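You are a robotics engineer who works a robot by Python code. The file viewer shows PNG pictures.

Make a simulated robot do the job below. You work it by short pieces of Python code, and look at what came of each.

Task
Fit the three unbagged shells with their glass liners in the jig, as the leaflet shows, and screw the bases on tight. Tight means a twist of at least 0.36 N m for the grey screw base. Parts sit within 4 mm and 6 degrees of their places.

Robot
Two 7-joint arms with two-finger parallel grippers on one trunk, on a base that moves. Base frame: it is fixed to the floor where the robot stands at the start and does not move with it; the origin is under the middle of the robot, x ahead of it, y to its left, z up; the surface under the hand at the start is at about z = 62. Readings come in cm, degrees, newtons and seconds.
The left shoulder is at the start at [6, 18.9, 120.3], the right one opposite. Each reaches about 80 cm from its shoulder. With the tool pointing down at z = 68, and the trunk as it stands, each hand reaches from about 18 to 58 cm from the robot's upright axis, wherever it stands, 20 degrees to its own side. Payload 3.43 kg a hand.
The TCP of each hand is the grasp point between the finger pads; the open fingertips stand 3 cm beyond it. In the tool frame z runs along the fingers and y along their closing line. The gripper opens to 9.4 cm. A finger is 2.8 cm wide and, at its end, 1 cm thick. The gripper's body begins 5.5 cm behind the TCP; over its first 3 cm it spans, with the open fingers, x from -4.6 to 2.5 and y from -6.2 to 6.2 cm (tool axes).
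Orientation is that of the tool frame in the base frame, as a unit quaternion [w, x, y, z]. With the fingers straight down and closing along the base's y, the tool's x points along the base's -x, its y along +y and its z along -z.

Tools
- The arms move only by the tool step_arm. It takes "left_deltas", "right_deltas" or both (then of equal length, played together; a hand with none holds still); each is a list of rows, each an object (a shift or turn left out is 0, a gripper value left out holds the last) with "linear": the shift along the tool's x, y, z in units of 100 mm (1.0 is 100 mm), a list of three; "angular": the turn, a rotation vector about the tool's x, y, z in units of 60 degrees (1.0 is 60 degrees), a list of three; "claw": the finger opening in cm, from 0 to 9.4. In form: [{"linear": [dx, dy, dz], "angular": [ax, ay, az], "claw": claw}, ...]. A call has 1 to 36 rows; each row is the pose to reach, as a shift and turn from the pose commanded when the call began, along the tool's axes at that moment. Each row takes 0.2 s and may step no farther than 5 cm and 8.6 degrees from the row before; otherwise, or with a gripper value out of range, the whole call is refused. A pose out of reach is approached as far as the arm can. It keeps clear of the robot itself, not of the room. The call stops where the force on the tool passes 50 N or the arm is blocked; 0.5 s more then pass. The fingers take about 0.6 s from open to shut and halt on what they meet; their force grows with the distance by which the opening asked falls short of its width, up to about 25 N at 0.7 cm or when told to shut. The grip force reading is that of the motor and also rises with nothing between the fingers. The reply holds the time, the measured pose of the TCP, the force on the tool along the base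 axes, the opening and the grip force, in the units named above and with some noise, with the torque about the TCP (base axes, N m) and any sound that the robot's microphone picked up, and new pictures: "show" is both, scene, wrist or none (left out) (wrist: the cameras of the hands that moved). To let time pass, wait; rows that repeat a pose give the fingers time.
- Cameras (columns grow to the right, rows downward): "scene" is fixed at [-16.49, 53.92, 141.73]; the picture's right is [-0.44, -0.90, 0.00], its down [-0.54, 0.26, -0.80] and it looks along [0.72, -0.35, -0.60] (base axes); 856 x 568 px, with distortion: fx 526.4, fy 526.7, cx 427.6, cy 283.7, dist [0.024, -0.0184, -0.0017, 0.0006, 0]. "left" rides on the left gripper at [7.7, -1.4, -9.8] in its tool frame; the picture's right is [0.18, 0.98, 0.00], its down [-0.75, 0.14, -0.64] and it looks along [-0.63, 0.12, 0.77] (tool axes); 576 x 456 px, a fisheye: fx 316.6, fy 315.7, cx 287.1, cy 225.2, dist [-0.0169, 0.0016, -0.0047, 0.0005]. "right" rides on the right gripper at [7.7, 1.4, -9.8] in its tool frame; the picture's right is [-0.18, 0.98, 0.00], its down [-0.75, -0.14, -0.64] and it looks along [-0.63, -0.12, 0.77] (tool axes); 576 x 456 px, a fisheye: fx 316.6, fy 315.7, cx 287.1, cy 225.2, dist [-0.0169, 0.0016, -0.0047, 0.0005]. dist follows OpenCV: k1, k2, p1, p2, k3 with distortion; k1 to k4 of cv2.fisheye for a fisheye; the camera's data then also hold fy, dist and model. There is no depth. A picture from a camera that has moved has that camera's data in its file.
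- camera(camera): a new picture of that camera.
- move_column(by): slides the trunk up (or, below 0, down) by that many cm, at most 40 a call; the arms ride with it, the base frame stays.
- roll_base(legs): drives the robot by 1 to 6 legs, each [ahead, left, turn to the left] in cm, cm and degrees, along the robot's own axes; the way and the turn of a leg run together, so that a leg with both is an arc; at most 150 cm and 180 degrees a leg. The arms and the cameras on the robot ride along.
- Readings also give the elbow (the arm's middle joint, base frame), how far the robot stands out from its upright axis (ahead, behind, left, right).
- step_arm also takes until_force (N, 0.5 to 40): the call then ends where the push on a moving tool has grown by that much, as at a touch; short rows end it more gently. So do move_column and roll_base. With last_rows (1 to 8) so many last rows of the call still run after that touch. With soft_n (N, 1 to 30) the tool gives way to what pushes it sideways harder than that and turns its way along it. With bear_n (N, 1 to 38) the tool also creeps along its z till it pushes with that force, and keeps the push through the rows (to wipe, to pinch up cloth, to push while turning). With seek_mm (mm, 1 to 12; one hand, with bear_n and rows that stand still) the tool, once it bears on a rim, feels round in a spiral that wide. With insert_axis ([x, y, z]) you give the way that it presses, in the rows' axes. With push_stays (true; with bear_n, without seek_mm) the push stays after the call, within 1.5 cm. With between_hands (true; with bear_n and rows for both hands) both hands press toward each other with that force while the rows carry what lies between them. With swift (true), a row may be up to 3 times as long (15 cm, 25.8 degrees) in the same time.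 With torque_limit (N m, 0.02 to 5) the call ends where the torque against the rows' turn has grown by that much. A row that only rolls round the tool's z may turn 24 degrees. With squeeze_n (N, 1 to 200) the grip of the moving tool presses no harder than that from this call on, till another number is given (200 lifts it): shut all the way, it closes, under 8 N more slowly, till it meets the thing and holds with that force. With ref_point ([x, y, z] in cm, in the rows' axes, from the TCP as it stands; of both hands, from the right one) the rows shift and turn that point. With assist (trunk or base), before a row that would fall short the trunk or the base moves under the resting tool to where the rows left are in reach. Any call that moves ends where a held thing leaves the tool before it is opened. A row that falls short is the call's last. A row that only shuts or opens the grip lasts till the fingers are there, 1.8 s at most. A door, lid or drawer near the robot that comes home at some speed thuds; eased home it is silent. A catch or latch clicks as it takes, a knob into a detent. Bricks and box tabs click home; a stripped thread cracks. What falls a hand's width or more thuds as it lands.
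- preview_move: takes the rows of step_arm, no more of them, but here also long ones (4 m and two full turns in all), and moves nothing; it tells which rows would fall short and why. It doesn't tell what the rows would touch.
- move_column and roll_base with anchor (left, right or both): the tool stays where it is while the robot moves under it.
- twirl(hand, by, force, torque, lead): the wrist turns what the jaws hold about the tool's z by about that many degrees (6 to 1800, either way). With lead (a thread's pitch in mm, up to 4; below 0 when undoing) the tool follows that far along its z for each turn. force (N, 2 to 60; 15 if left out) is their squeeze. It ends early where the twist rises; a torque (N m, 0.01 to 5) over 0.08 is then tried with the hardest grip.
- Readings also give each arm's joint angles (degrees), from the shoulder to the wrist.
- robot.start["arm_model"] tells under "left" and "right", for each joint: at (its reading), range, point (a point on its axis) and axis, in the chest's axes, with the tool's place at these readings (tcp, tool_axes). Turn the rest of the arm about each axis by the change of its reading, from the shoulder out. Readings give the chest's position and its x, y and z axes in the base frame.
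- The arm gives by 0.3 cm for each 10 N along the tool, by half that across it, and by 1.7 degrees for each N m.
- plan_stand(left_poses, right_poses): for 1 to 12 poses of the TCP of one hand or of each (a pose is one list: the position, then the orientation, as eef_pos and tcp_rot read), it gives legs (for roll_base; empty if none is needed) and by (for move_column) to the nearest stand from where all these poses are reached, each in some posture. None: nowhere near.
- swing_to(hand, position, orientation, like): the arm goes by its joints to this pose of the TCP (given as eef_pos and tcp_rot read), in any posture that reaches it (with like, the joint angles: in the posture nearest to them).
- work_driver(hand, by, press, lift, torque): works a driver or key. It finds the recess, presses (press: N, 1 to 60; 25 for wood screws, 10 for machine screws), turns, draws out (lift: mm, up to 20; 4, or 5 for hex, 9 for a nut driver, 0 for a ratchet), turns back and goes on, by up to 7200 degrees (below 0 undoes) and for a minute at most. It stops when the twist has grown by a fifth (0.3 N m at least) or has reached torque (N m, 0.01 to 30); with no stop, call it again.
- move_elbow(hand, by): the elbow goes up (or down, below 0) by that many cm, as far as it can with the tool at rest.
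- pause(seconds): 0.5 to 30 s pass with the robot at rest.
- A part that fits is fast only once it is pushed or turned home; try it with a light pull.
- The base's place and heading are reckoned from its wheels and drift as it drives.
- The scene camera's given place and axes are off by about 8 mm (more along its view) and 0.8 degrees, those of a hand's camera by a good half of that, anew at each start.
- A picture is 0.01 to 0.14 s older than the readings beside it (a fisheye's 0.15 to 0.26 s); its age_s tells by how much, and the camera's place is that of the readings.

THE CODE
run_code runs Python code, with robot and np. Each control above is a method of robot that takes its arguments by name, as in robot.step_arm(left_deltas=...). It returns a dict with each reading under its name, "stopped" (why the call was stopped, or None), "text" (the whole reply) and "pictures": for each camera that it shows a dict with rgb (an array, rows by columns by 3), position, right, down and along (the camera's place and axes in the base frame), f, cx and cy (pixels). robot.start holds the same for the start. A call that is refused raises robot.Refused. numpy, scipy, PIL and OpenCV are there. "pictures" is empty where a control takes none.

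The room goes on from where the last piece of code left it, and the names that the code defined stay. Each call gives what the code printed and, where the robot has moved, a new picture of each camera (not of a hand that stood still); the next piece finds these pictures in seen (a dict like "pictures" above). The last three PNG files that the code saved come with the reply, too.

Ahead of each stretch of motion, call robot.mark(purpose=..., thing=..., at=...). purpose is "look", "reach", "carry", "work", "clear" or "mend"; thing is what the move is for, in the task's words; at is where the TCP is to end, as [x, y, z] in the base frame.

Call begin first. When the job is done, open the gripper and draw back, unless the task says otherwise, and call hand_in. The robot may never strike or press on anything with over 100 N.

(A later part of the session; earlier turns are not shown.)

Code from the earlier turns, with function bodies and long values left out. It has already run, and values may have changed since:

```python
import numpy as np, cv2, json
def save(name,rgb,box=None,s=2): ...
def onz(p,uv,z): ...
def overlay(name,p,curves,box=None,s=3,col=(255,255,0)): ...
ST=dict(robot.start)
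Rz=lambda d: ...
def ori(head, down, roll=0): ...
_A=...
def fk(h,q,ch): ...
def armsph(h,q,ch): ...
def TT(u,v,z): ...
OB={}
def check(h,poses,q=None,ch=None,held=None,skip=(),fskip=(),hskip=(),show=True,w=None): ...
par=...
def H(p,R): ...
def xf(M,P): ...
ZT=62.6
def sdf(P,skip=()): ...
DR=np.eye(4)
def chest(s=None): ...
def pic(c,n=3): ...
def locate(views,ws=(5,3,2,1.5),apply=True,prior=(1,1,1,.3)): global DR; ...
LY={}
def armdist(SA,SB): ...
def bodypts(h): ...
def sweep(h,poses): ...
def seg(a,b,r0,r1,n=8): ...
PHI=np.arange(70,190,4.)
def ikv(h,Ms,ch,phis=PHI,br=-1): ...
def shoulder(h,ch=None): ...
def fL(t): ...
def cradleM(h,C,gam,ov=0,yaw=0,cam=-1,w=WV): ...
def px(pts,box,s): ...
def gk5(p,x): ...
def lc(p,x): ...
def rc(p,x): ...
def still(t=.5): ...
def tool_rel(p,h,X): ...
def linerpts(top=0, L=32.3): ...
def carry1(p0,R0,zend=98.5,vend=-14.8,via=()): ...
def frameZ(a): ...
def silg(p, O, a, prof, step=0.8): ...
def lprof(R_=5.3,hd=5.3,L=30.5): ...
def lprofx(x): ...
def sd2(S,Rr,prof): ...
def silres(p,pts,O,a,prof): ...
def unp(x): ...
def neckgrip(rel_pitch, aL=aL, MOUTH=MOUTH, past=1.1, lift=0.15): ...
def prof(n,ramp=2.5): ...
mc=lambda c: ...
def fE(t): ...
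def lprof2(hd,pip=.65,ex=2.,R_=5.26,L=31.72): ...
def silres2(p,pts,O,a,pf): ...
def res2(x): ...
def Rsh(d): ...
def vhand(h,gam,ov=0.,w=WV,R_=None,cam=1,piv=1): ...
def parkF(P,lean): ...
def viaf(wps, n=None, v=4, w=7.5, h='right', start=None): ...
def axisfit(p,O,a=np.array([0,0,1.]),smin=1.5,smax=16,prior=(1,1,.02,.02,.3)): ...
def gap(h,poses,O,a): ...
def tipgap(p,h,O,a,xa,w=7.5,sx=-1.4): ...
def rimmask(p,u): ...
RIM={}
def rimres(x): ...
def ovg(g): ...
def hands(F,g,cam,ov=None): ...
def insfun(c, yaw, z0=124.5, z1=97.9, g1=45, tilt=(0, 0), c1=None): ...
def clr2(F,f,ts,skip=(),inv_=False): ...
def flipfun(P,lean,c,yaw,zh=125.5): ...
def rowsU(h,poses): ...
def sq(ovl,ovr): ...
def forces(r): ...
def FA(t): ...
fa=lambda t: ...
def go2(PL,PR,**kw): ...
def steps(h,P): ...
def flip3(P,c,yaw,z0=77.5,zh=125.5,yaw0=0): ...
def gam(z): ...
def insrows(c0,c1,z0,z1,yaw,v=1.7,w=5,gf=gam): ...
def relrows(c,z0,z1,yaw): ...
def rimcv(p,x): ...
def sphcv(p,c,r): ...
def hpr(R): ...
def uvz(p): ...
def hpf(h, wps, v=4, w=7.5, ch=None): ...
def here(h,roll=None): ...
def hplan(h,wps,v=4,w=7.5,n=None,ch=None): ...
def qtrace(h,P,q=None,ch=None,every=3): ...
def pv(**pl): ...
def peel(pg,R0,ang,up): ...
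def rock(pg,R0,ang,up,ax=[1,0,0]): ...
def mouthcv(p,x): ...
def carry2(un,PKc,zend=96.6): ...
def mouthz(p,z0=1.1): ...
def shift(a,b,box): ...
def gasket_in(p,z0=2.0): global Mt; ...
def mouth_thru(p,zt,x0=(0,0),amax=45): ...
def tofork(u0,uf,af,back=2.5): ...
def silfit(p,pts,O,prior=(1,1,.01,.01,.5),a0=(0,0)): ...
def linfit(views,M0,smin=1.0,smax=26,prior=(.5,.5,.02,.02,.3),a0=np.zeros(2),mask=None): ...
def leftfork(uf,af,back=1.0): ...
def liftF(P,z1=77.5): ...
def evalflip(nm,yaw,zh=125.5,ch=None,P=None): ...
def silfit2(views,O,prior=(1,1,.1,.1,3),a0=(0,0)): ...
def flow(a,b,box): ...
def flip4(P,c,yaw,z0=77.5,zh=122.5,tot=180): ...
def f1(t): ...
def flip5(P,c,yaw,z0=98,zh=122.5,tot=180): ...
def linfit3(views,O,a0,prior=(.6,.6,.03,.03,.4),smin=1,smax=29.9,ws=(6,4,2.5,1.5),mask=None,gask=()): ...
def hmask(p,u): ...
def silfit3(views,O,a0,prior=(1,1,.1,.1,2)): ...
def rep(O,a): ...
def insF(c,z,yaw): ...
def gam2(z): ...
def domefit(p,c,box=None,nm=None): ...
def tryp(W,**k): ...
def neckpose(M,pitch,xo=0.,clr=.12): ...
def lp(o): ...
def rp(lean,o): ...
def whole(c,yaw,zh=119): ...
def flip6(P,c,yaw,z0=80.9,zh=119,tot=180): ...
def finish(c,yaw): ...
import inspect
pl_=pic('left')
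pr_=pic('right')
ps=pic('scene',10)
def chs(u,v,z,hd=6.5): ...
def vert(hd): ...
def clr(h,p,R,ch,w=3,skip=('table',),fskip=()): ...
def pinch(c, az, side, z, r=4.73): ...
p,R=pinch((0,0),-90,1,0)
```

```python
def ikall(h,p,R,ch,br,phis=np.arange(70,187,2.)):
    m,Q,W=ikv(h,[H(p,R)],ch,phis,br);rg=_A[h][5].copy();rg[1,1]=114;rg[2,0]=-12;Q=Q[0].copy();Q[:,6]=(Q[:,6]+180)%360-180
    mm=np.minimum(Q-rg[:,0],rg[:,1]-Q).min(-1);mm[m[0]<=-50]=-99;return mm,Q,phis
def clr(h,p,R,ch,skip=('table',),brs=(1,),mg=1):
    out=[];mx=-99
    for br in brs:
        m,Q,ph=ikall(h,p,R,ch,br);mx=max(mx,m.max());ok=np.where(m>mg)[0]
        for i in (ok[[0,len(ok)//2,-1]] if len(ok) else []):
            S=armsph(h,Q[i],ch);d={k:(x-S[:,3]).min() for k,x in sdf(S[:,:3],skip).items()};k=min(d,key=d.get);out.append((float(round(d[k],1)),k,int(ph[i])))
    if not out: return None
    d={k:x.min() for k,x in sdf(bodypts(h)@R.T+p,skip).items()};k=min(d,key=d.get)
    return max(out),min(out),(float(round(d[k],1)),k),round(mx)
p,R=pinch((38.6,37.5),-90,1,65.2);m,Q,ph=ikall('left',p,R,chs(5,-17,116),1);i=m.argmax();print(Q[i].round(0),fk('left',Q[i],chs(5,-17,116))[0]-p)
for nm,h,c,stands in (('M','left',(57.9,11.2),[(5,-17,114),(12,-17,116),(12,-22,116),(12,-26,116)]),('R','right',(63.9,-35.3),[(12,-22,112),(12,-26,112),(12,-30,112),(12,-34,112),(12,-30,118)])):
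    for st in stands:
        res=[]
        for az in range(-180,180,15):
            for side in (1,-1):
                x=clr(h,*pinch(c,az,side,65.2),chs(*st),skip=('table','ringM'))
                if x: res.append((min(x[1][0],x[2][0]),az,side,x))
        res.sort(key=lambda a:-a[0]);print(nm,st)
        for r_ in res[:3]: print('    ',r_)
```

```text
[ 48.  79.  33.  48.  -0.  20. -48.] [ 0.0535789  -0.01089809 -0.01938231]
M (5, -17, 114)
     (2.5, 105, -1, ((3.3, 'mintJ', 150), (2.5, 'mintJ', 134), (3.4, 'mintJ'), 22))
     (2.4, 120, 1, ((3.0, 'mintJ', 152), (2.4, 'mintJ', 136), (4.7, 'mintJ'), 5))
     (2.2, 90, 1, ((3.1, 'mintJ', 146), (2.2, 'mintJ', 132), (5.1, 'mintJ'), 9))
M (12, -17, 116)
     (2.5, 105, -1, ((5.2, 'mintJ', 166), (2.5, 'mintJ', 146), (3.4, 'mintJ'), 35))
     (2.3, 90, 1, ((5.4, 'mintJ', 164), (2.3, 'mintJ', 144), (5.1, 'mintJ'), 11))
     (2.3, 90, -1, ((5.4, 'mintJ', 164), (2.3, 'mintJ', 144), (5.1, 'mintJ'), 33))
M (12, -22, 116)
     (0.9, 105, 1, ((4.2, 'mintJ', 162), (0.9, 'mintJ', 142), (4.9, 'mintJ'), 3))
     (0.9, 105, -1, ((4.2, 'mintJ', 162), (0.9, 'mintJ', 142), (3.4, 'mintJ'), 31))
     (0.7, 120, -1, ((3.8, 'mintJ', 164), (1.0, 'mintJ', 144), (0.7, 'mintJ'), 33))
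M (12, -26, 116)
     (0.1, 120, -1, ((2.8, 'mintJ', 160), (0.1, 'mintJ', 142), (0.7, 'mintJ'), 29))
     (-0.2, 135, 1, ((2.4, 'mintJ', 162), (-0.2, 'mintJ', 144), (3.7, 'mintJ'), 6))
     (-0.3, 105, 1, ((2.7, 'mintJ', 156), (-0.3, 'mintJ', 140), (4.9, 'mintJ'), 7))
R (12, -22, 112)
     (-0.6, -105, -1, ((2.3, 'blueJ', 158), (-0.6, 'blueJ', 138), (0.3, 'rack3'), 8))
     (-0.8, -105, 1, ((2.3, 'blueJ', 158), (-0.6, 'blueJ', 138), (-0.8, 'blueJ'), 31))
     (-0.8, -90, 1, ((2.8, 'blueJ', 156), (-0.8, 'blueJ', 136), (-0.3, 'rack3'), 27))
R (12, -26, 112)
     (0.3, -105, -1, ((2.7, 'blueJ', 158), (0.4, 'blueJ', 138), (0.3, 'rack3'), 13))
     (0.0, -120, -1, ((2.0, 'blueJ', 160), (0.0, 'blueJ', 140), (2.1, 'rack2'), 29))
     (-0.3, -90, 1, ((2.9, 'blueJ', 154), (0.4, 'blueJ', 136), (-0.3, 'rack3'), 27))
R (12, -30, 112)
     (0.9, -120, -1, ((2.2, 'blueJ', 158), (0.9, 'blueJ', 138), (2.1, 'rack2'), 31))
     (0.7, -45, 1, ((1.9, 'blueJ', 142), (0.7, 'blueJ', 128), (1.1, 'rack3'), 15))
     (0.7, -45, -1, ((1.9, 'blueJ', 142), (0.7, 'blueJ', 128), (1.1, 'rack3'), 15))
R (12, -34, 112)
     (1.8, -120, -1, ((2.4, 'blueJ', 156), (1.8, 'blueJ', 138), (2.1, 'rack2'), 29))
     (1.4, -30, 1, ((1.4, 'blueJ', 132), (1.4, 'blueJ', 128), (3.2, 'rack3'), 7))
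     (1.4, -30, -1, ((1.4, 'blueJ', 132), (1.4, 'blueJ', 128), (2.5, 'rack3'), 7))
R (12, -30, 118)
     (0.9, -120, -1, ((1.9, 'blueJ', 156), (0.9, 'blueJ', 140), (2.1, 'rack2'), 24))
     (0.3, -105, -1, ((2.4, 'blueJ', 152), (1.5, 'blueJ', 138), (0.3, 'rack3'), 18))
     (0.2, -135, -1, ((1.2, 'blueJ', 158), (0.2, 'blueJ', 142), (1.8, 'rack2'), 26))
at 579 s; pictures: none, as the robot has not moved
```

```python
ch=chest();cv=[]
for h in ('left','right'):
    p,R,pts,axs=fk(h,ST[h+'_joint angles'],ch);print(h,[uvz(a).round(0) for a in pts])
    for a,b in ((pts[3],pts[5]),(pts[5],p)):
        d=(b-a)/np.linalg.norm(b-a)
        for t in np.linspace(0,1,12):
            c=a+(b-a)*t;e=np.cross(d,c-ps['position']);e/=np.linalg.norm(e);cv.append(np.array([c+e*k for k in (-4,-3,-2,0,2,3,4)]))
overlay('s.png',ps,cv,(490,0,790,190),6,col=(255,255,0))
def boxedges(x,y,z,n=60):
    L=[]
    for i in range(3):
        r=[x,y,z];o=[k for k in range(3) if k!=i]
        for a in r[o[0]]:
            for b in r[o[1]]:
                P=np.zeros((n,3));P[:,i]=np.linspace(*r[i],n);P[:,o[0]]=a;P[:,o[1]]=b;L.append(P)
    return np.vstack(L)
Cb=H(np.r_[ch[0][:2],0],ch[1]);E=xf(Cb,boxedges((-8,9),(-10,10),(30,100)));TE=np.array([TT(27.3,v,62) for v in np.linspace(-64,52,150)])
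overlay('l.png',pl_,[E,TE],(330,100,576,400),4);overlay('r.png',pr_,[E,TE],(0,120,260,400),4)
```

```text
left [array([ 11.,   2., 117.]), array([ 11.,   2., 127.]), array([ 22.,  -1., 138.]), array([ 36.,  -5., 132.]), array([ 44.,  -8., 128.]), array([ 57., -11., 115.]), array([ 55., -16., 110.])]
right [array([ 11., -36., 117.]), array([ 11., -36., 127.]), array([ 12., -36., 143.]), array([ 26., -43., 137.]), array([ 32., -46., 131.]), array([ 41., -50., 115.]), array([ 42., -45., 110.])]
at 579 s; pictures: s.png, l.png, r.png
```

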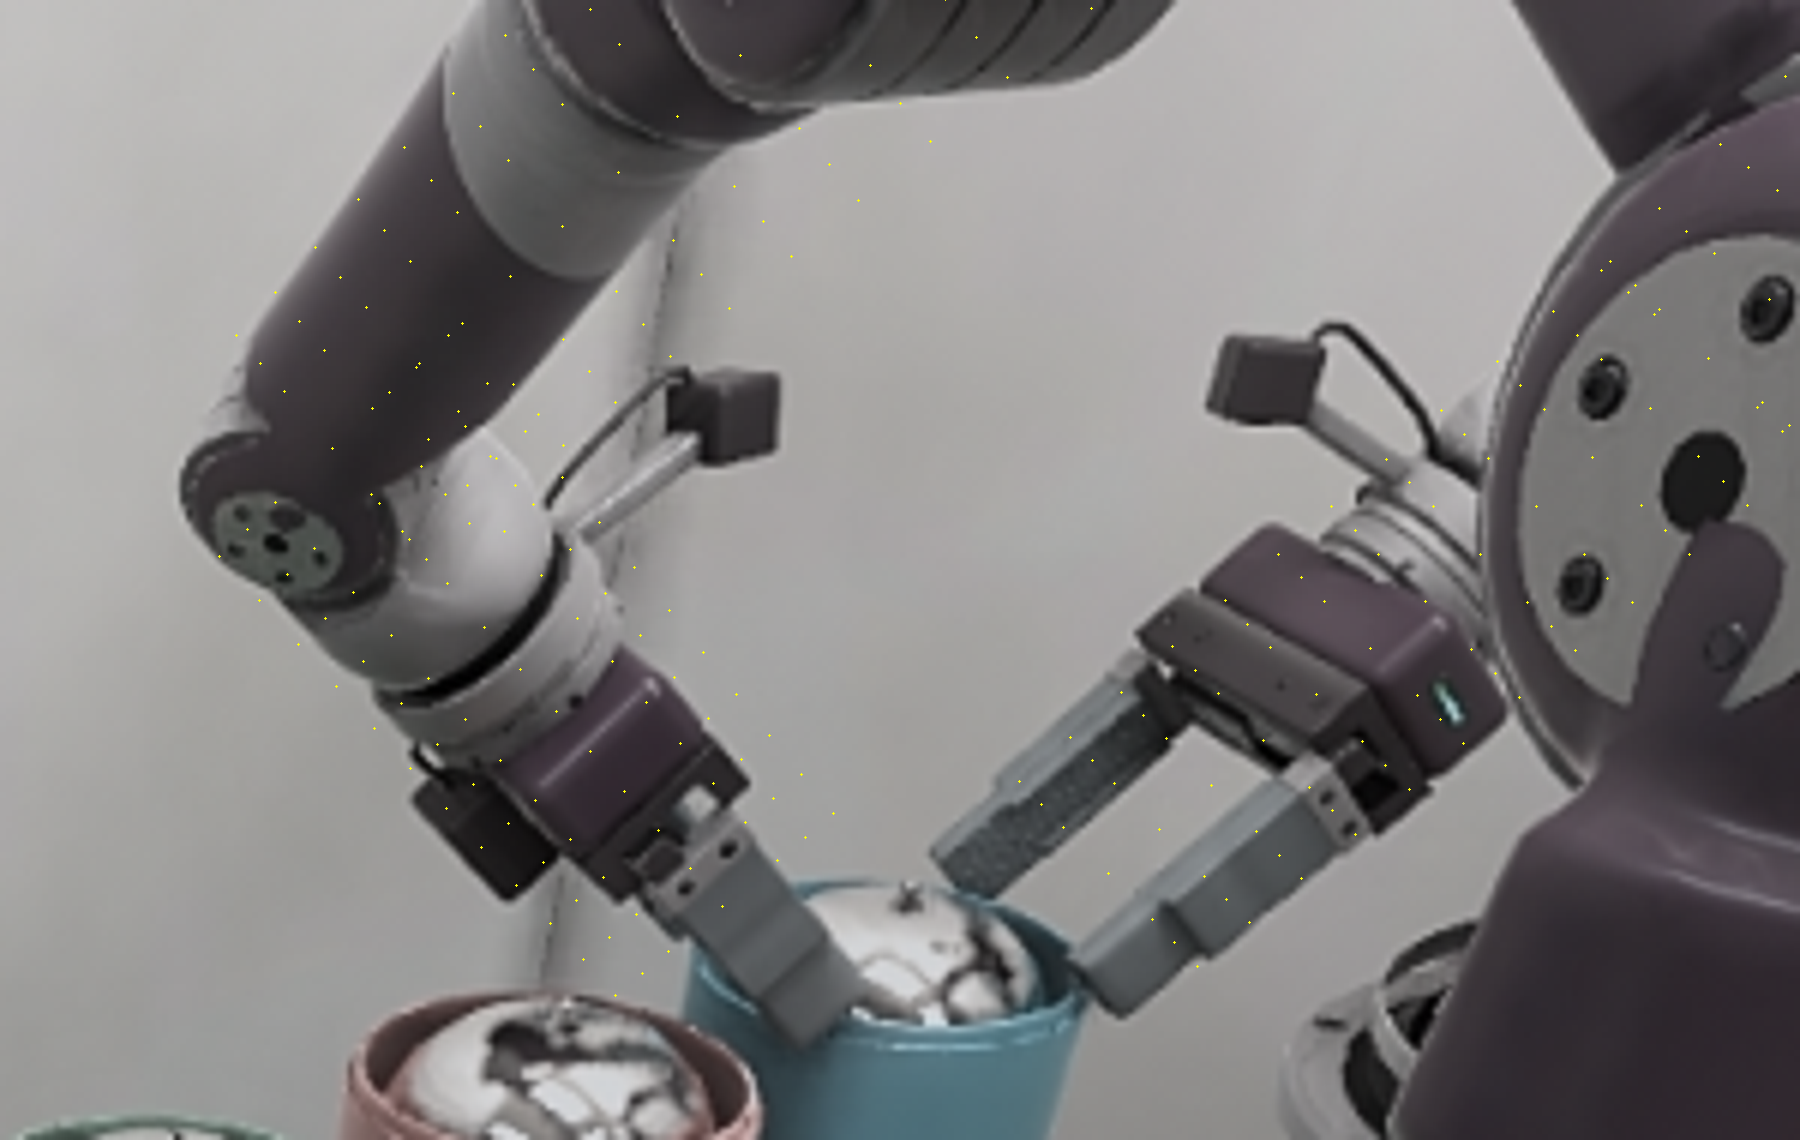

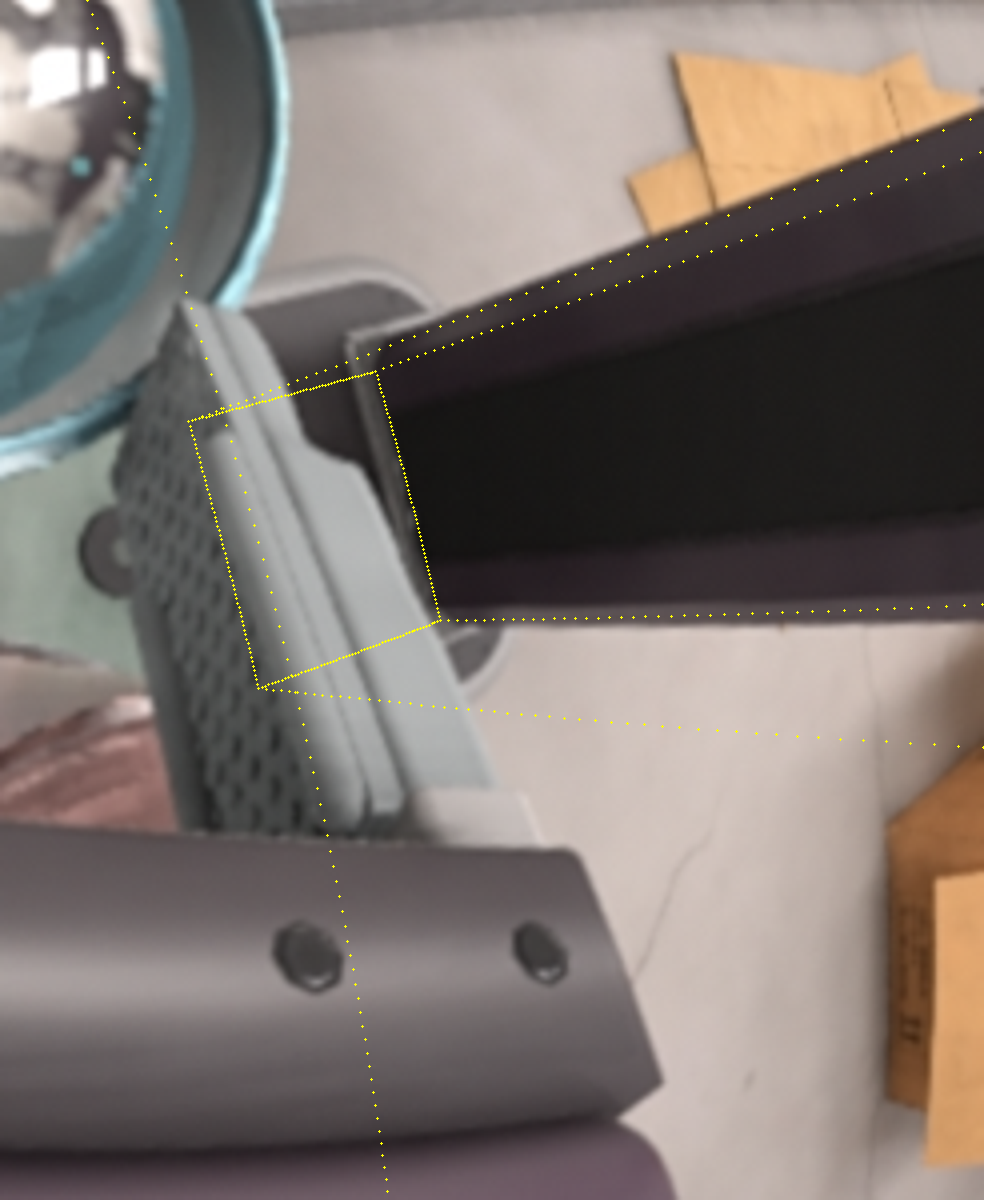

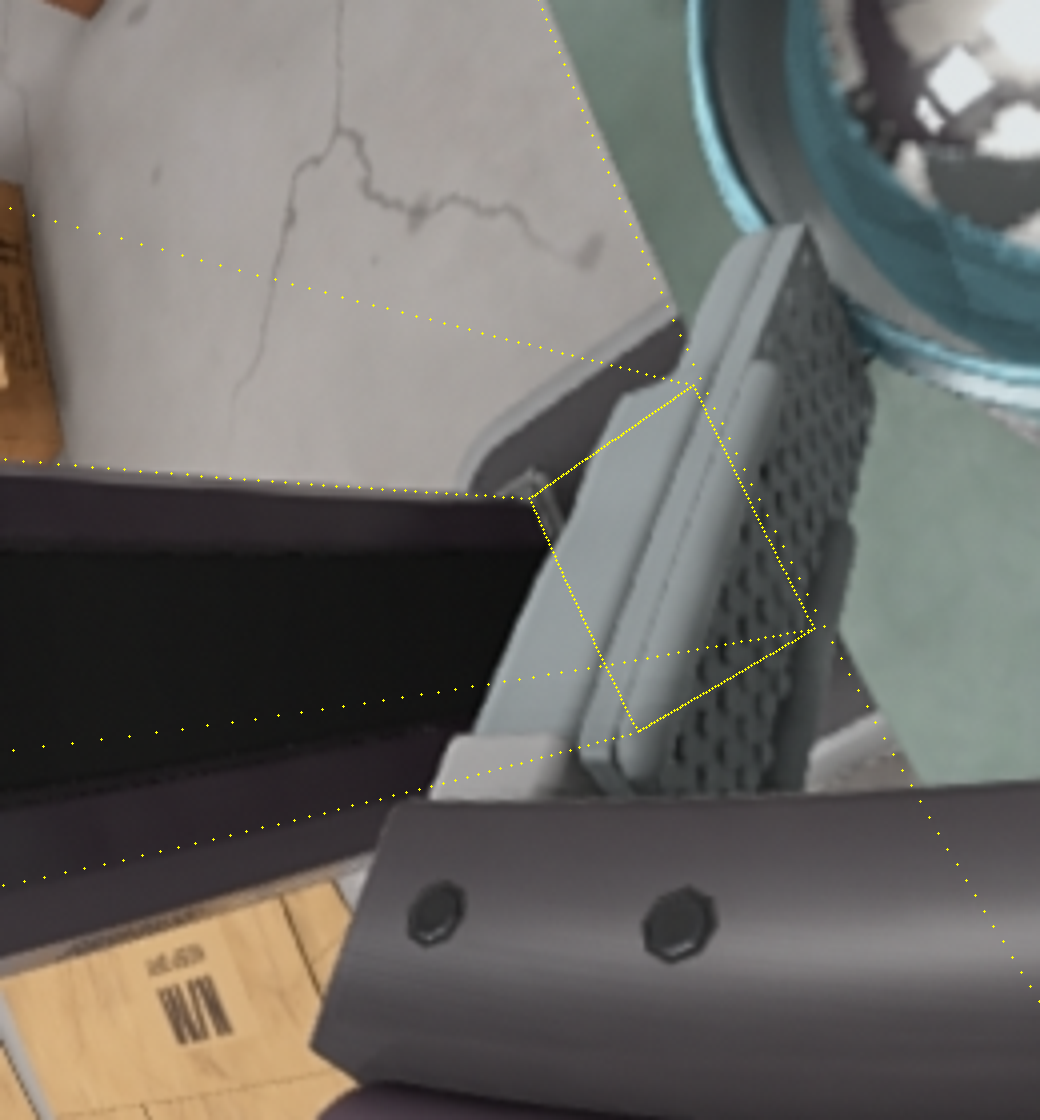

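```python
Cc=H(*ch)
E1=xf(Cb,boxedges((-24,-8),(-10,10),(30,100)));E2=xf(Cc,boxedges((-9,13),(-25,25),(-19,-7)));E3=xf(Cb,boxedges((-25,20),(-21,21),(0,30)))
TE=np.vstack([np.array([TT(u,v,z) for v in np.linspace(-64,52,100)]) for u,z in ((27.3,62),(27.3,0),(46,0),(46,30))])
overlay('s.png',ps,[E1,E2,E3,TE],(480,0,856,568),3)
g=(np.clip(ps['rgb']/255*1.6,0,1)**.7*255).astype(np.uint8);save('s2.png',g,(480,120,856,568),3)
print(robot.start['text'])
```

```text
clock: 0.0
left_eef_pos: [42.14, 30.83, 100.81]
left_tcp_rot: [-0.001, 0.0, 1.0, 0.0]
left_wrist_force: [0.2, -0.2, 0.2]
left_torque: [0.01, 0.0, -0.02]
left_width: 9.4
left_grasp_force: 0.1
left_joint angles: [18.4, 23.8, 25.6, 98.7, 0.0, 31.9, -18.4]
left_elbow: [25.57, 25.19, 142.46]
right_eef_pos: [37.9, -35.23, 107.2]
right_tcp_rot: [-0.001, 0.0, 1.0, 0.0]
right_wrist_force: [-0.9, -0.2, -0.2]
right_torque: [0.01, -0.01, 0.03]
right_width: 9.39
right_grasp_force: 0.0
right_joint angles: [27.3, 17.4, 15.5, 109.0, 0.0, 38.0, -27.3]
right_elbow: [20.39, -26.1, 147.1]
trunk travel left (down, up): [-77.5, 21.5]
robot x, y, heading: [0.15, 0.06, -0.1]
stands out: [47.3, 23.0, 37.0, 41.4]
chest position: [0.19, 0.04, 120.26]
chest axes: [[1.0, 0.0, -0.0015], [0.0, 1.0, 0.0001], [0.0015, -0.0001, 1.0]]
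at 579 s; pictures: s.png, s2.png
```

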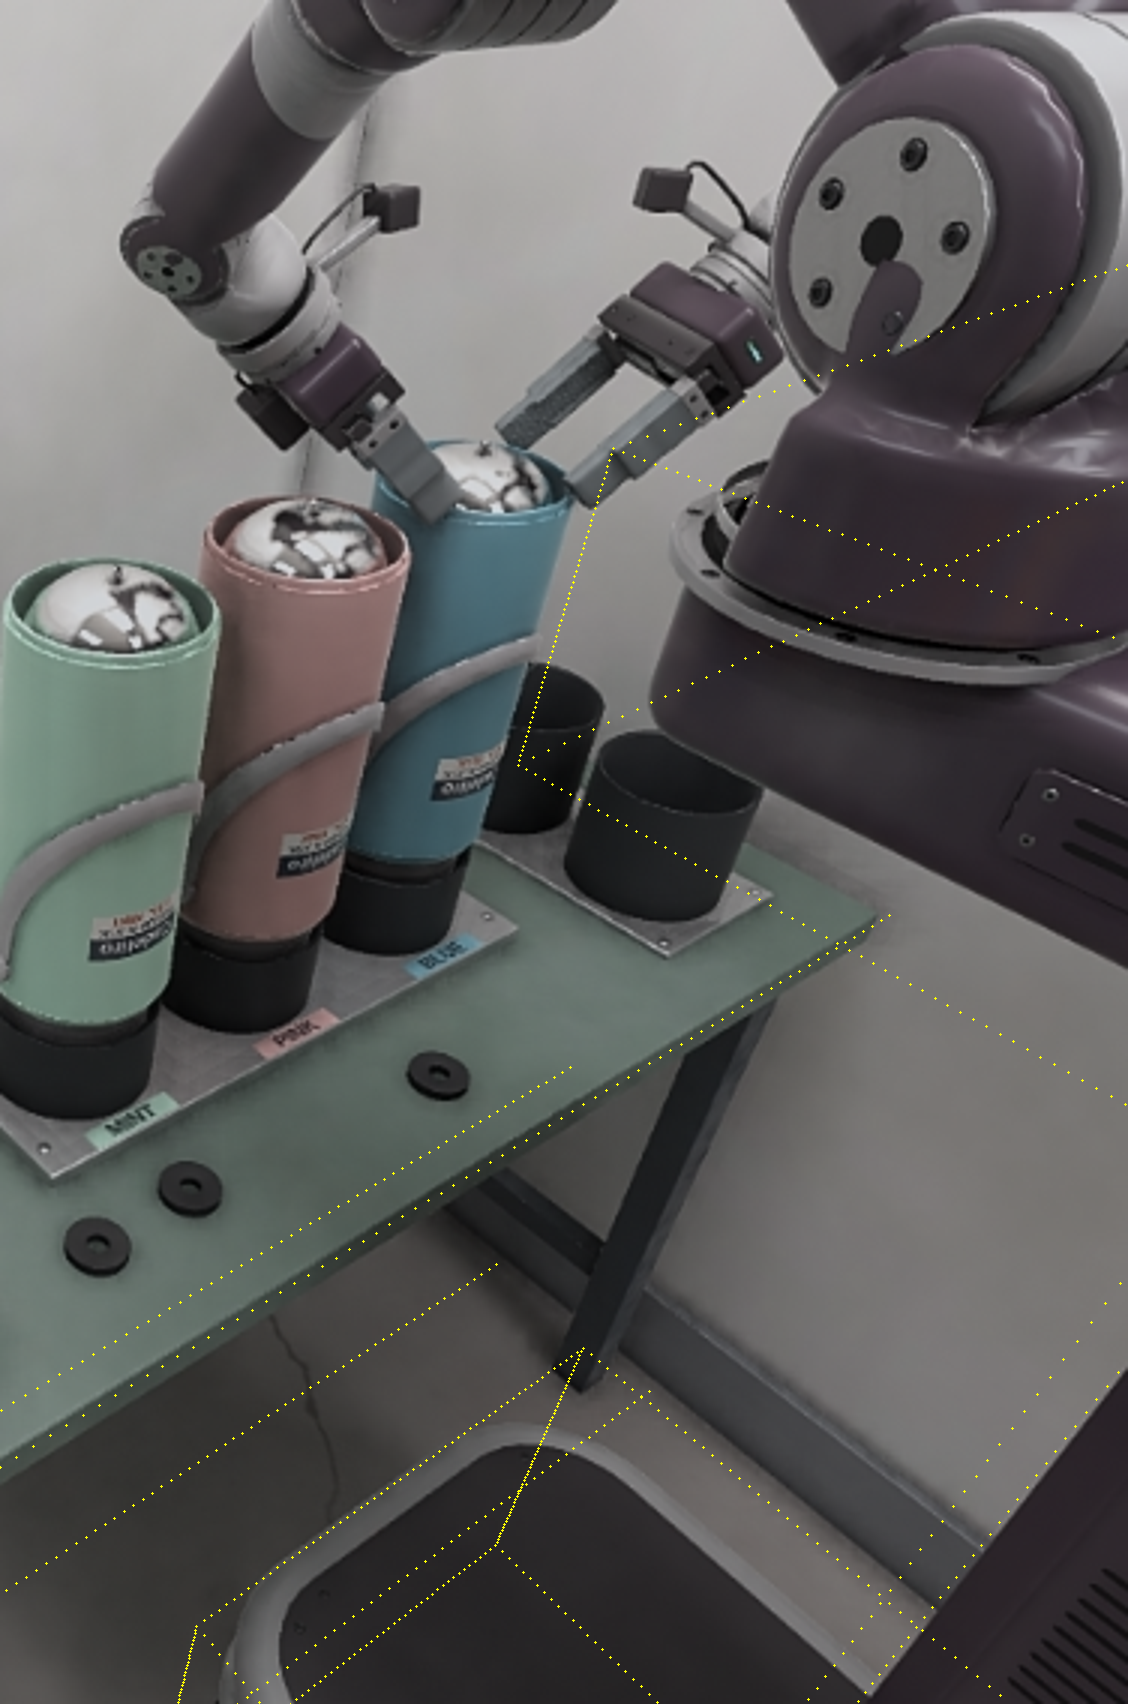

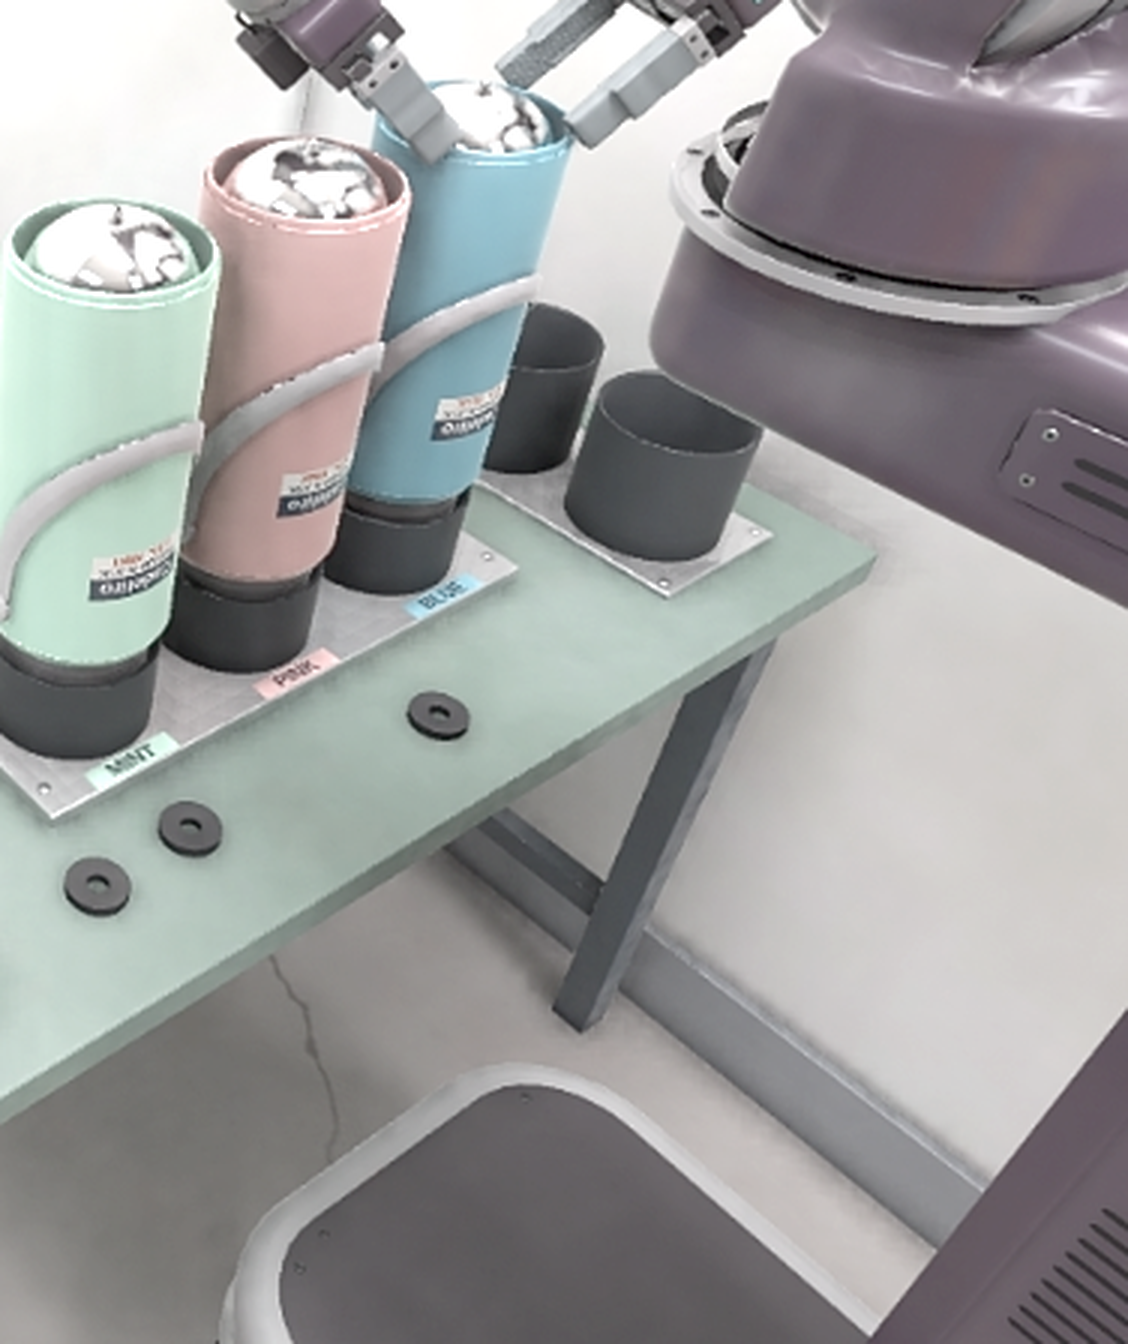

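```python
import linecache
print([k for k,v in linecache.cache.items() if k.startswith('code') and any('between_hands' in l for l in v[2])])
for q_ in ((583,1392),(562,1372),(600,1378)): print('leg',uvz(onz(ps,px([q_],(480,0),3),0)))
def armsph(h,q,ch):
    p,R,pts,axs=fk(h,q,ch)
    return np.vstack([seg(pts[1],pts[2],6.5,6),seg(pts[2],pts[3],6,5.3),seg(pts[3],pts[4],5.3,4,5),seg(pts[4],pts[5],3.8,3.6),seg(pts[5],p-R[:,2]*13,4.4,4.2,4)])
def clr2(h,p,R,ch,skip=('table',)):
    m,Q,ph=ikall(h,p,R,ch,1);ok=np.where(m>2)[0]
    if not len(ok): return -9,-9,-9,round(m.max())
    o=[];b=[]
    for i in ok[[0,len(ok)//2,-1]]:
        S=armsph(h,Q[i],ch);o.append(min((x-S[:,3]).min() for x in sdf(S[:,:3],skip).values()));b.append(bodyclr2(S[10:],ch))
    B=bodypts(h)@R.T+p;d=min(x.min() for x in sdf(B,skip).values())
    return round(min(min(o),d),1),round(min(o[1],d),1),round(min(b[1],bodyclr2(np.c_[B,0*B[:,0]],ch)),1),round(m.max())
def bodyclr2(S,ch):
    X=(S[:,:3]-ch[0])@ch[1];d1=np.linalg.norm(np.maximum(np.abs(X-[2,0,-13])-[11,25,4],0),axis=-1)-S[:,3]
    d2=np.linalg.norm(np.maximum(np.abs(X-[-16,0,-40])-[8,10,80],0),axis=-1)-S[:,3];return np.minimum(d1,d2).min()
RINGS={'L':(38.6,37.5),'M':(57.9,11.2),'R':(63.9,-35.3)};PADS={1:(35.6,7.8),2:(35.9,0.),3:(33.8,-20.6)}
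for st in [(12,-20,118),(15,-20,118),(15,-24,118),(18,-20,118),(18,-20,122),(18,-24,122),(21,-17,122)]:
    ch=chs(*st);print(st)
    for nm,h in (('L','left'),('M','left'),('R','right')):
        res=sorted([(clr2(h,*pinch(RINGS[nm],az,sd,65.2),ch,('table','ringM')),az,sd) for az in range(-180,180,15) for sd in (1,-1)],key=lambda a:-min(a[0][0],a[0][3]/4));print('   ',nm,[(tuple(map(float,a)),b,c) for a,b,c in res[:3]])
    for k,c in PADS.items():
        print('    pad',k,[(h,max([(tuple(map(float,clr2(h,TT(*c,65.2),vert(hd),ch))),hd) for hd in range(-180,180,30)],key=lambda a:min(a[0][0],a[0][2],a[0][3]/4))) for h in ('left','right')])
```

```text
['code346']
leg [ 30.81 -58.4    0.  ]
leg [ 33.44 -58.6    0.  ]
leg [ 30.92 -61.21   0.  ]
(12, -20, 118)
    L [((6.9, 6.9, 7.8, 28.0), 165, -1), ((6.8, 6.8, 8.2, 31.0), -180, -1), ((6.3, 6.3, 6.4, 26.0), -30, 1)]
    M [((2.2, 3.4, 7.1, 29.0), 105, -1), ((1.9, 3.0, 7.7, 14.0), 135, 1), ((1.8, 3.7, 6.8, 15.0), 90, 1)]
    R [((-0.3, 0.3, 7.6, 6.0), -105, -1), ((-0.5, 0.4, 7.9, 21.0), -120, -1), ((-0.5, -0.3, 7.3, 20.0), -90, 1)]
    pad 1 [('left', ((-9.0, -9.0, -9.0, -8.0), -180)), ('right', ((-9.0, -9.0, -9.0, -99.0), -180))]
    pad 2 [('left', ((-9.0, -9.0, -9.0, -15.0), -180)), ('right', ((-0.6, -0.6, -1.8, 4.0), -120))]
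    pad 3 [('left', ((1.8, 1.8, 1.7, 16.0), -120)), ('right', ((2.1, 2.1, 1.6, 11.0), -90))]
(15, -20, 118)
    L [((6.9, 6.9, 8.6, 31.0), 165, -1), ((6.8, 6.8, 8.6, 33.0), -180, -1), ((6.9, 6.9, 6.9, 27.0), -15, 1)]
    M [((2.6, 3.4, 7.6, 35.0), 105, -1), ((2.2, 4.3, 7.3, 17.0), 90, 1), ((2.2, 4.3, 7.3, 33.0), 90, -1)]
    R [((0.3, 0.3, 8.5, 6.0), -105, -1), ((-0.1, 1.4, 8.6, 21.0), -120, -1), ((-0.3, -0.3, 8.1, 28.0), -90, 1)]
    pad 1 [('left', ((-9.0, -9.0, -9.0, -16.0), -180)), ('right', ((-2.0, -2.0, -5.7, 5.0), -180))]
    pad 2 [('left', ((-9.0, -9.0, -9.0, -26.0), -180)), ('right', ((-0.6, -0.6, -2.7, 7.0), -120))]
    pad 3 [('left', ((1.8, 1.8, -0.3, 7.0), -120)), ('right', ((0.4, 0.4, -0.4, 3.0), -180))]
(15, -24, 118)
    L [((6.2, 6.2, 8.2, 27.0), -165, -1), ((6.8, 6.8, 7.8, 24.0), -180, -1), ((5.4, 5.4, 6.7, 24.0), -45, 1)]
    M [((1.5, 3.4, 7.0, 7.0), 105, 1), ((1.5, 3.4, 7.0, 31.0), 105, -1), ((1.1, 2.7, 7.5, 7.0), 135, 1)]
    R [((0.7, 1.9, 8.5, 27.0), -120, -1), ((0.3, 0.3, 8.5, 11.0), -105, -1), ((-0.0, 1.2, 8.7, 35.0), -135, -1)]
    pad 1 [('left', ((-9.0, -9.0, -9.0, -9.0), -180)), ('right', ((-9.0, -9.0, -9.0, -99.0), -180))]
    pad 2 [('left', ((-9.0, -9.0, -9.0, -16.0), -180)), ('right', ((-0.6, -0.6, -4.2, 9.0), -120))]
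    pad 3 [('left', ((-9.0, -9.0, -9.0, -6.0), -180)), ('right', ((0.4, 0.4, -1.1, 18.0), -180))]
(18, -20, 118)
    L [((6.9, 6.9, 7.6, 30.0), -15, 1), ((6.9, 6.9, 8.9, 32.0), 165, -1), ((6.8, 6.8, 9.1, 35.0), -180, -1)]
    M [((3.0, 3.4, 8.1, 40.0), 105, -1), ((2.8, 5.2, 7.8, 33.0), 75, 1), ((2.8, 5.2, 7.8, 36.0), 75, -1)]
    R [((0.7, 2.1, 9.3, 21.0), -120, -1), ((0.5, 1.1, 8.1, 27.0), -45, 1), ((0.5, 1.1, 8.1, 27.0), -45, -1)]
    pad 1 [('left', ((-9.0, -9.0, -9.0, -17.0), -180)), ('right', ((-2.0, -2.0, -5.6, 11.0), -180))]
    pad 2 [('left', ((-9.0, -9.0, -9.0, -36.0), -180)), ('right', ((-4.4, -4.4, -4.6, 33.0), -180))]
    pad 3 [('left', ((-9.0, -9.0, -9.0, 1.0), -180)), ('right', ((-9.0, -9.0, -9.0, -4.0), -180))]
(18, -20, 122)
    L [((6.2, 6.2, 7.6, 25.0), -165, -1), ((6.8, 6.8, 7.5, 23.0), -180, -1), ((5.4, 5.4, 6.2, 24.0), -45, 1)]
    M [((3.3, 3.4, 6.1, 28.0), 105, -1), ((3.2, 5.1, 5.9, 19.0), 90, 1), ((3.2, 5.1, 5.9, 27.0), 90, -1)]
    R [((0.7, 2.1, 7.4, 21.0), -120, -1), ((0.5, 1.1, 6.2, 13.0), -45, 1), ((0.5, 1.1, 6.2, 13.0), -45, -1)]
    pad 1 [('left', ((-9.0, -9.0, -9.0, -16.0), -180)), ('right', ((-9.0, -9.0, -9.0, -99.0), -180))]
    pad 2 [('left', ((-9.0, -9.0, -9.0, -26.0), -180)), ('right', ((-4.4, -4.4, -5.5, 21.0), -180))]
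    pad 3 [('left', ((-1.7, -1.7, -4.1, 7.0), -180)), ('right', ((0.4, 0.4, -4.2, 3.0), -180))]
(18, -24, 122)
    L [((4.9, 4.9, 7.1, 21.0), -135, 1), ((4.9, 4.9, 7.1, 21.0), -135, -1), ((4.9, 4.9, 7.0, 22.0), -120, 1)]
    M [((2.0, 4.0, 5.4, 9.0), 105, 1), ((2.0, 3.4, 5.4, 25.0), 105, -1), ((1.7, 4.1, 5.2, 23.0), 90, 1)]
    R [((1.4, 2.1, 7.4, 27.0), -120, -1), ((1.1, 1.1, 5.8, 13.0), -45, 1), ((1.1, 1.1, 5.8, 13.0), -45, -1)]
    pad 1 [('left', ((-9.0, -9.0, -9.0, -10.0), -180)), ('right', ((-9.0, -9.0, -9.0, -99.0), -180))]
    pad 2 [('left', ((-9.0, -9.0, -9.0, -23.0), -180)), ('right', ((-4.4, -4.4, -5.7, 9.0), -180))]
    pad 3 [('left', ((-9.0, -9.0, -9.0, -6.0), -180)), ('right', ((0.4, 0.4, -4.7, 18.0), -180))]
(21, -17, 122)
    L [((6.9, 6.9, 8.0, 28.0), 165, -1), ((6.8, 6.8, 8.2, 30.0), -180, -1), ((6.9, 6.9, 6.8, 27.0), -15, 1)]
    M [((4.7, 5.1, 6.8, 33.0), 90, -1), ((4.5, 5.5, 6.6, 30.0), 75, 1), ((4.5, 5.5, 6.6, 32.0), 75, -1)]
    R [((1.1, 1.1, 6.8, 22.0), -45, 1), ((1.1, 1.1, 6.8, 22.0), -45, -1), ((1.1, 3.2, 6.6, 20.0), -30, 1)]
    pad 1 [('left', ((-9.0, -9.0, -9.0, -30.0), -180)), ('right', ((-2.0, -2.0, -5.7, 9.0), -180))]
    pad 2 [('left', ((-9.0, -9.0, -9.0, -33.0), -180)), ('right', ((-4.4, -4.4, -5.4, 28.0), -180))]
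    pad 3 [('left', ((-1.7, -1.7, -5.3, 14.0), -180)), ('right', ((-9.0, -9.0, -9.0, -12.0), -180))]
at 579 s; pictures: none, as the robot has not moved
```

```python
for p_ in (pl_,pr_): domefit(p_,RIM['blue'])
locate([(ps,'ringL ringM p1 p2 p3')],apply=False)
def hp2(h,wps,**k): return hplan(h,wps,**k)
print(here('left',180),here('right',-180))
cL=RINGS['L'];azL=145.;gL=np.array(cL)+4.73*np.array([np.cos(np.radians(azL)),np.sin(np.radians(azL))])
PL=hplan('left',[here('left',180),((50.8,-16,106),0,-104,48,178,7),((46,2,109),.25,-70,66,120,5.5),((39,24,101),.75,-20,84,45,4.2),((gL[0],gL[1],90),1,0,90,0,3.6)])
PR=hplan('right',[here('right',-180),((44,-39.5,105),0,72,48,-178,7),((42,-43,111),.4,50,68,-110,5.5),((38,-43,116),1,0,88,0,3.6)],n=len(PL))
print(len(PL),steps('left',PL),steps('right',PR));check('left',PL);check('right',PR);pv(left=PL,right=PR);qtrace('left',PL);qtrace('right',PR)
```

```text
rim [ 48.46 -30.32  97.93] dome off [-0.14 -0.06] apex over rim 1.87
rim [ 48.83 -30.09  97.96] dome off [-0.17  0.19] apex over rim 1.73
drift x,y,yaw,z [ 0.08 -0.02 -0.07 -0.17] cost/pt 0.30 249
(array([ 51.31213544, -24.27953504, 100.39      ]), 0, np.float64(-106.84425770258328), np.float64(44.951718557383174), np.float64(179.73522348036803), 7.5) (array([ 46.35173689, -36.23558983, 100.39      ]), 0, np.float64(73.74568041403387), np.float64(44.88437059847203), np.float64(-180.19540983985746), 7.5)
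51 (np.float64(7.4), np.float64(3.9)) (np.float64(5.5), np.float64(2.9))
left n 51 ikerr 2.13 qend [  60.   73.   -4.   93. -164.  -17.  163.] qmin [ -14.   -6.  -12.   35. -164.  -66. -129.] qmax [  60.   73.   69.  128. -130.   -6.  163.] 
    [(('fing', 'blueJ'), (0.7, 0)), (('fing', 'pinkJ'), (0.9, 0)), (('body', 'pinkD'), (1.1, 0)), (('fing', 'pinkD'), (1.5, 2)), (('fing', 'blueD'), (1.5, 0))]
right n 51 ikerr 2.69 qend [  20.   23.  -18.  147. -164.  -23.  161.] qmin [  16.  -18.  -21.   51. -164.  -55. -141.] qmax [  31.   26.   95.  147. -119.  -10.  161.] 
    [(('fing', 'blueJ'), (0.4, 0)), (('fing', 'blueD'), (1.5, 0)), (('arm', 'wallR'), (7.6, 2)), (('body', 'blueJ'), (8.1, 0)), (('body', 'blueD'), (9.0, 0))]
left hand would fall short: row 21, 22, 23, 24, 25, 26 (row 21: joint 5 at its end (1 is at the shoulder); short by 1.3 cm and 9.0 degrees; another posture of the arm reaches the last pose; with assist the robot looks for a place from which the rows are in reach)
right hand would fall short: row 19, 20, 21, 22, 23, 24, 25, 26 (row 19: joint 4, 5 at its end (1 is at the shoulder); short by 0.5 cm and 12.0 degrees; another posture of the arm reaches the last pose; with assist the robot looks for a place from which the rows are in reach)
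    0 [ 51. -23. 101.] [ -14.   45.   55.   35. -130.  -65. -129.] 0.0
    3 [ 51. -14. 106.] [  -4.   25.   63.   47. -136.  -65. -128.] 0.0
    6 [ 49.  -8. 108.] [   2.   12.   68.   58. -137.  -58. -114.] 0.0
    9 [ 48.  -5. 108.] [   6.    4.   69.   67. -136.  -51.  -97.] 0.0
    12 [ 48.  -3. 109.] [   8.   -1.   69.   75. -135.  -44.  -80.] 0.0
    15 [ 47.  -0. 109.] [  11.   -5.   67.   82. -135.  -38.  -62.] 0.0
    18 [ 46.   3. 109.] [  14.   -6.   64.   89. -136.  -32.  -43.] 0.0
    21 [ 45.   6. 109.] [  17.   -5.   60.   95. -137.  -26.  -24.] 0.0
    24 [ 44.   9. 108.] [  20.   -2.   55.  100. -139.  -21.   -5.] 0.0
    27 [ 43.  12. 107.] [  23.    4.   49.  104. -141.  -16.   15.] 0.0
    30 [ 42.  15. 105.] [  27.   12.   40.  109. -143.  -12.   35.] 0.0
    33 [ 41.  18. 104.] [  31.   22.   29.  114. -146.   -8.   56.] 0.0
    36 [ 40.  22. 102.] [  35.   35.   14.  119. -154.   -6.   80.] 0.01
    39 [ 39.  25. 100.] [  41.   53.  -12.  128. -164.   -6.  107.] 0.1
    42 [38. 29. 98.] [  47.   59.  -12.  121. -164.   -8.  123.] 0.62
    45 [36. 34. 95.] [  53.   62.   -4.  109. -164.  -11.  140.] 1.25
    48 [35. 39. 91.] [  58.   70.   -4.   97. -164.  -15.  157.] 1.88
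    50 [35. 40. 90.] [  60.   73.   -4.   93. -164.  -17.  163.] 2.13
    0 [ 46. -37. 101.] [  26.    4.   95.   51. -119.  -53. -141.] 0.0
    3 [ 44. -40. 106.] [  31.  -11.   92.   64. -127.  -53. -129.] 0.0
    6 [ 43. -41. 108.] [  31.  -18.   89.   72. -128.  -48. -112.] 0.0
    9 [ 43. -42. 109.] [  30.  -18.   81.   83. -126.  -41.  -99.] 0.0
    12 [ 43. -42. 109.] [  29.  -18.   75.   90. -125.  -35.  -84.] 0.0
    15 [ 42. -43. 110.] [  27.  -17.   70.   96. -124.  -30.  -67.] 0.0
    18 [ 42. -43. 110.] [  25.  -15.   64.  101. -124.  -25.  -50.] 0.0
    21 [ 42. -43. 111.] [  23.  -12.   56.  107. -125.  -20.  -32.] 0.0
    24 [ 42. -43. 111.] [  21.   -6.   45.  115. -128.  -16.  -12.] 0.0
    27 [ 41. -43. 112.] [  19.    1.   31.  123. -132.  -13.   10.] 0.0
    30 [ 41. -43. 113.] [  18.   10.   14.  133. -142.  -11.   36.] 0.0
    33 [ 41. -43. 113.] [  17.   16.    1.  139. -158.  -11.   70.] 0.0
    36 [ 40. -43. 114.] [  16.   22.  -12.  146. -164.  -13.   92.] 0.38
    39 [ 40. -43. 114.] [  17.   22.  -15.  147. -164.  -16.  108.] 2.38
    42 [ 39. -43. 115.] [  18.   24.  -18.  147. -164.  -18.  123.] 1.73
    45 [ 39. -43. 115.] [  19.   23.  -18.  147. -164.  -20.  139.] 2.2
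    48 [ 38. -43. 116.] [  19.   23.  -18.  147. -164.  -23.  155.] 2.58
    50 [ 38. -43. 116.] [  20.   23.  -18.  147. -164.  -23.  161.] 2.69
at 579 s; pictures: scene
```

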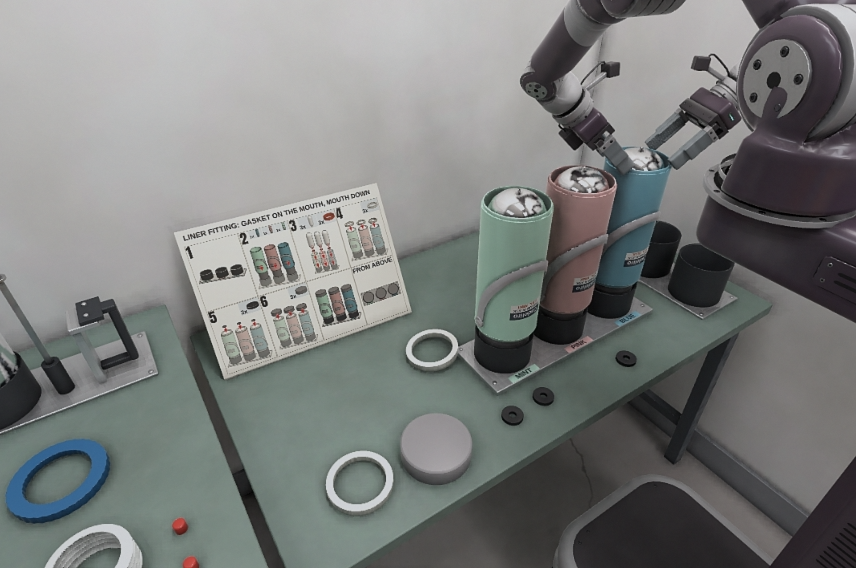

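```python
PL=hplan('left',[here('left',180),((51,-16,106),0,-100,46,174,7),((52,2,109),0,-45,44,92,6),((47,27,102),1,0,46,4,4.6),((gL[0],gL[1],90),1,0,90,0,3.6)])
PR=hplan('right',[here('right',-180),((46.5,-39,105.5),0,72,45,-174,7),((51,-40,109),0,38,43,-90,6),((52,-38,112),1,0,46,-3,4.6),((37,-33,117),1,0,90,0,3.6)],n=len(PL))
print(len(PL),steps('left',PL),steps('right',PR));check('left',PL);check('right',PR);pv(left=PL,right=PR);qtrace('left',PL,every=5);qtrace('right',PR,every=5)
print(armdist(sweep('left',PL),sweep('right',PR)))
```

```text
50 (np.float64(7.5), np.float64(4.0)) (np.float64(5.9), np.float64(2.6))
left n 50 ikerr 0.02 qend [58. 51. 50. 46.  0. 34. -0.] qmin [ -14.   -4.   50.   35. -131.  -65. -129.] qmax [58. 51. 81. 89.  0. 34. -0.] 
    [(('fing', 'blueJ'), (0.7, 0)), (('fing', 'pinkJ'), (0.9, 0)), (('body', 'pinkD'), (1.1, 0)), (('fing', 'blueD'), (1.6, 0)), (('fing', 'pinkD'), (1.7, 1))]
right n 50 ikerr 0.02 qend [ -6. -17.  44. 110.  -0.  43.   0.] qmin [  -6.  -18.   44.   50. -123.  -57. -140.] qmax [ 29.   4.  95. 110.   0.  43.   0.] 
    [(('fing', 'blueJ'), (0.3, 0)), (('fing', 'blueD'), (1.5, 0)), (('arm', 'wallR'), (7.4, 2)), (('body', 'blueJ'), (8.1, 0)), (('body', 'blueD'), (9.0, 0))]
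every row is in reach
    0 [ 51. -23. 101.] [ -14.   44.   56.   35. -129.  -64. -129.] 0.0
    5 [ 51. -11. 107.] [   1.   21.   65.   53. -129.  -62. -115.] 0.0
    10 [ 52.  -6. 108.] [   9.   13.   67.   63. -121.  -56.  -92.] 0.0
    15 [ 52.  -2. 109.] [  15.    8.   67.   73. -111.  -49.  -70.] 0.0
    20 [ 52.   3. 109.] [  21.    6.   65.   80. -101.  -44.  -48.] 0.0
    25 [ 52.   7. 109.] [ 25.   2.  66.  86. -84. -37. -31.] 0.0
    30 [ 51.  12. 108.] [ 26.  -2.  71.  89. -59. -30. -20.] 0.0
    35 [ 50.  17. 106.] [ 26.  -4.  77.  86. -30. -26. -12.] 0.0
    40 [ 48.  24. 103.] [ 31.   1.  81.  78.  -3. -24.  -6.] 0.0
    45 [40. 35. 95.] [48. 25. 67. 62. -0.  5. -0.] 0.02
    49 [35. 40. 90.] [58. 51. 50. 46.  0. 34. -0.] 0.0
    0 [ 46. -37. 101.] [  25.    4.   95.   50. -119.  -54. -140.] 0.01
    5 [ 47. -39. 107.] [  29.   -4.   88.   60. -120.  -55. -114.] 0.02
    10 [ 49. -40. 108.] [  28.   -5.   85.   66. -112.  -50.  -91.] 0.0
    15 [ 50. -40. 108.] [  26.   -6.   82.   72. -102.  -44.  -70.] 0.0
    20 [ 51. -40. 109.] [ 24.  -8.  80.  78. -89. -38. -51.] 0.0
    25 [ 51. -40. 109.] [ 20. -13.  80.  84. -72. -31. -35.] 0.0
    30 [ 51. -40. 110.] [ 14. -18.  82.  88. -48. -23. -25.] 0.0
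    35 [ 52. -39. 110.] [  8. -18.  79.  91. -16. -19. -22.] 0.0
    40 [ 52. -38. 112.] [  3. -18.  76.  92.   0. -15.  -6.] 0.02
    45 [ 43. -35. 115.] [ -2. -18.  50. 109.  -0.  21.  -0.] 0.0
    49 [ 37. -33. 117.] [ -6. -17.  44. 110.  -0.  43.   0.] 0.01
8.40556775944365
at 579 s; pictures: scene
```

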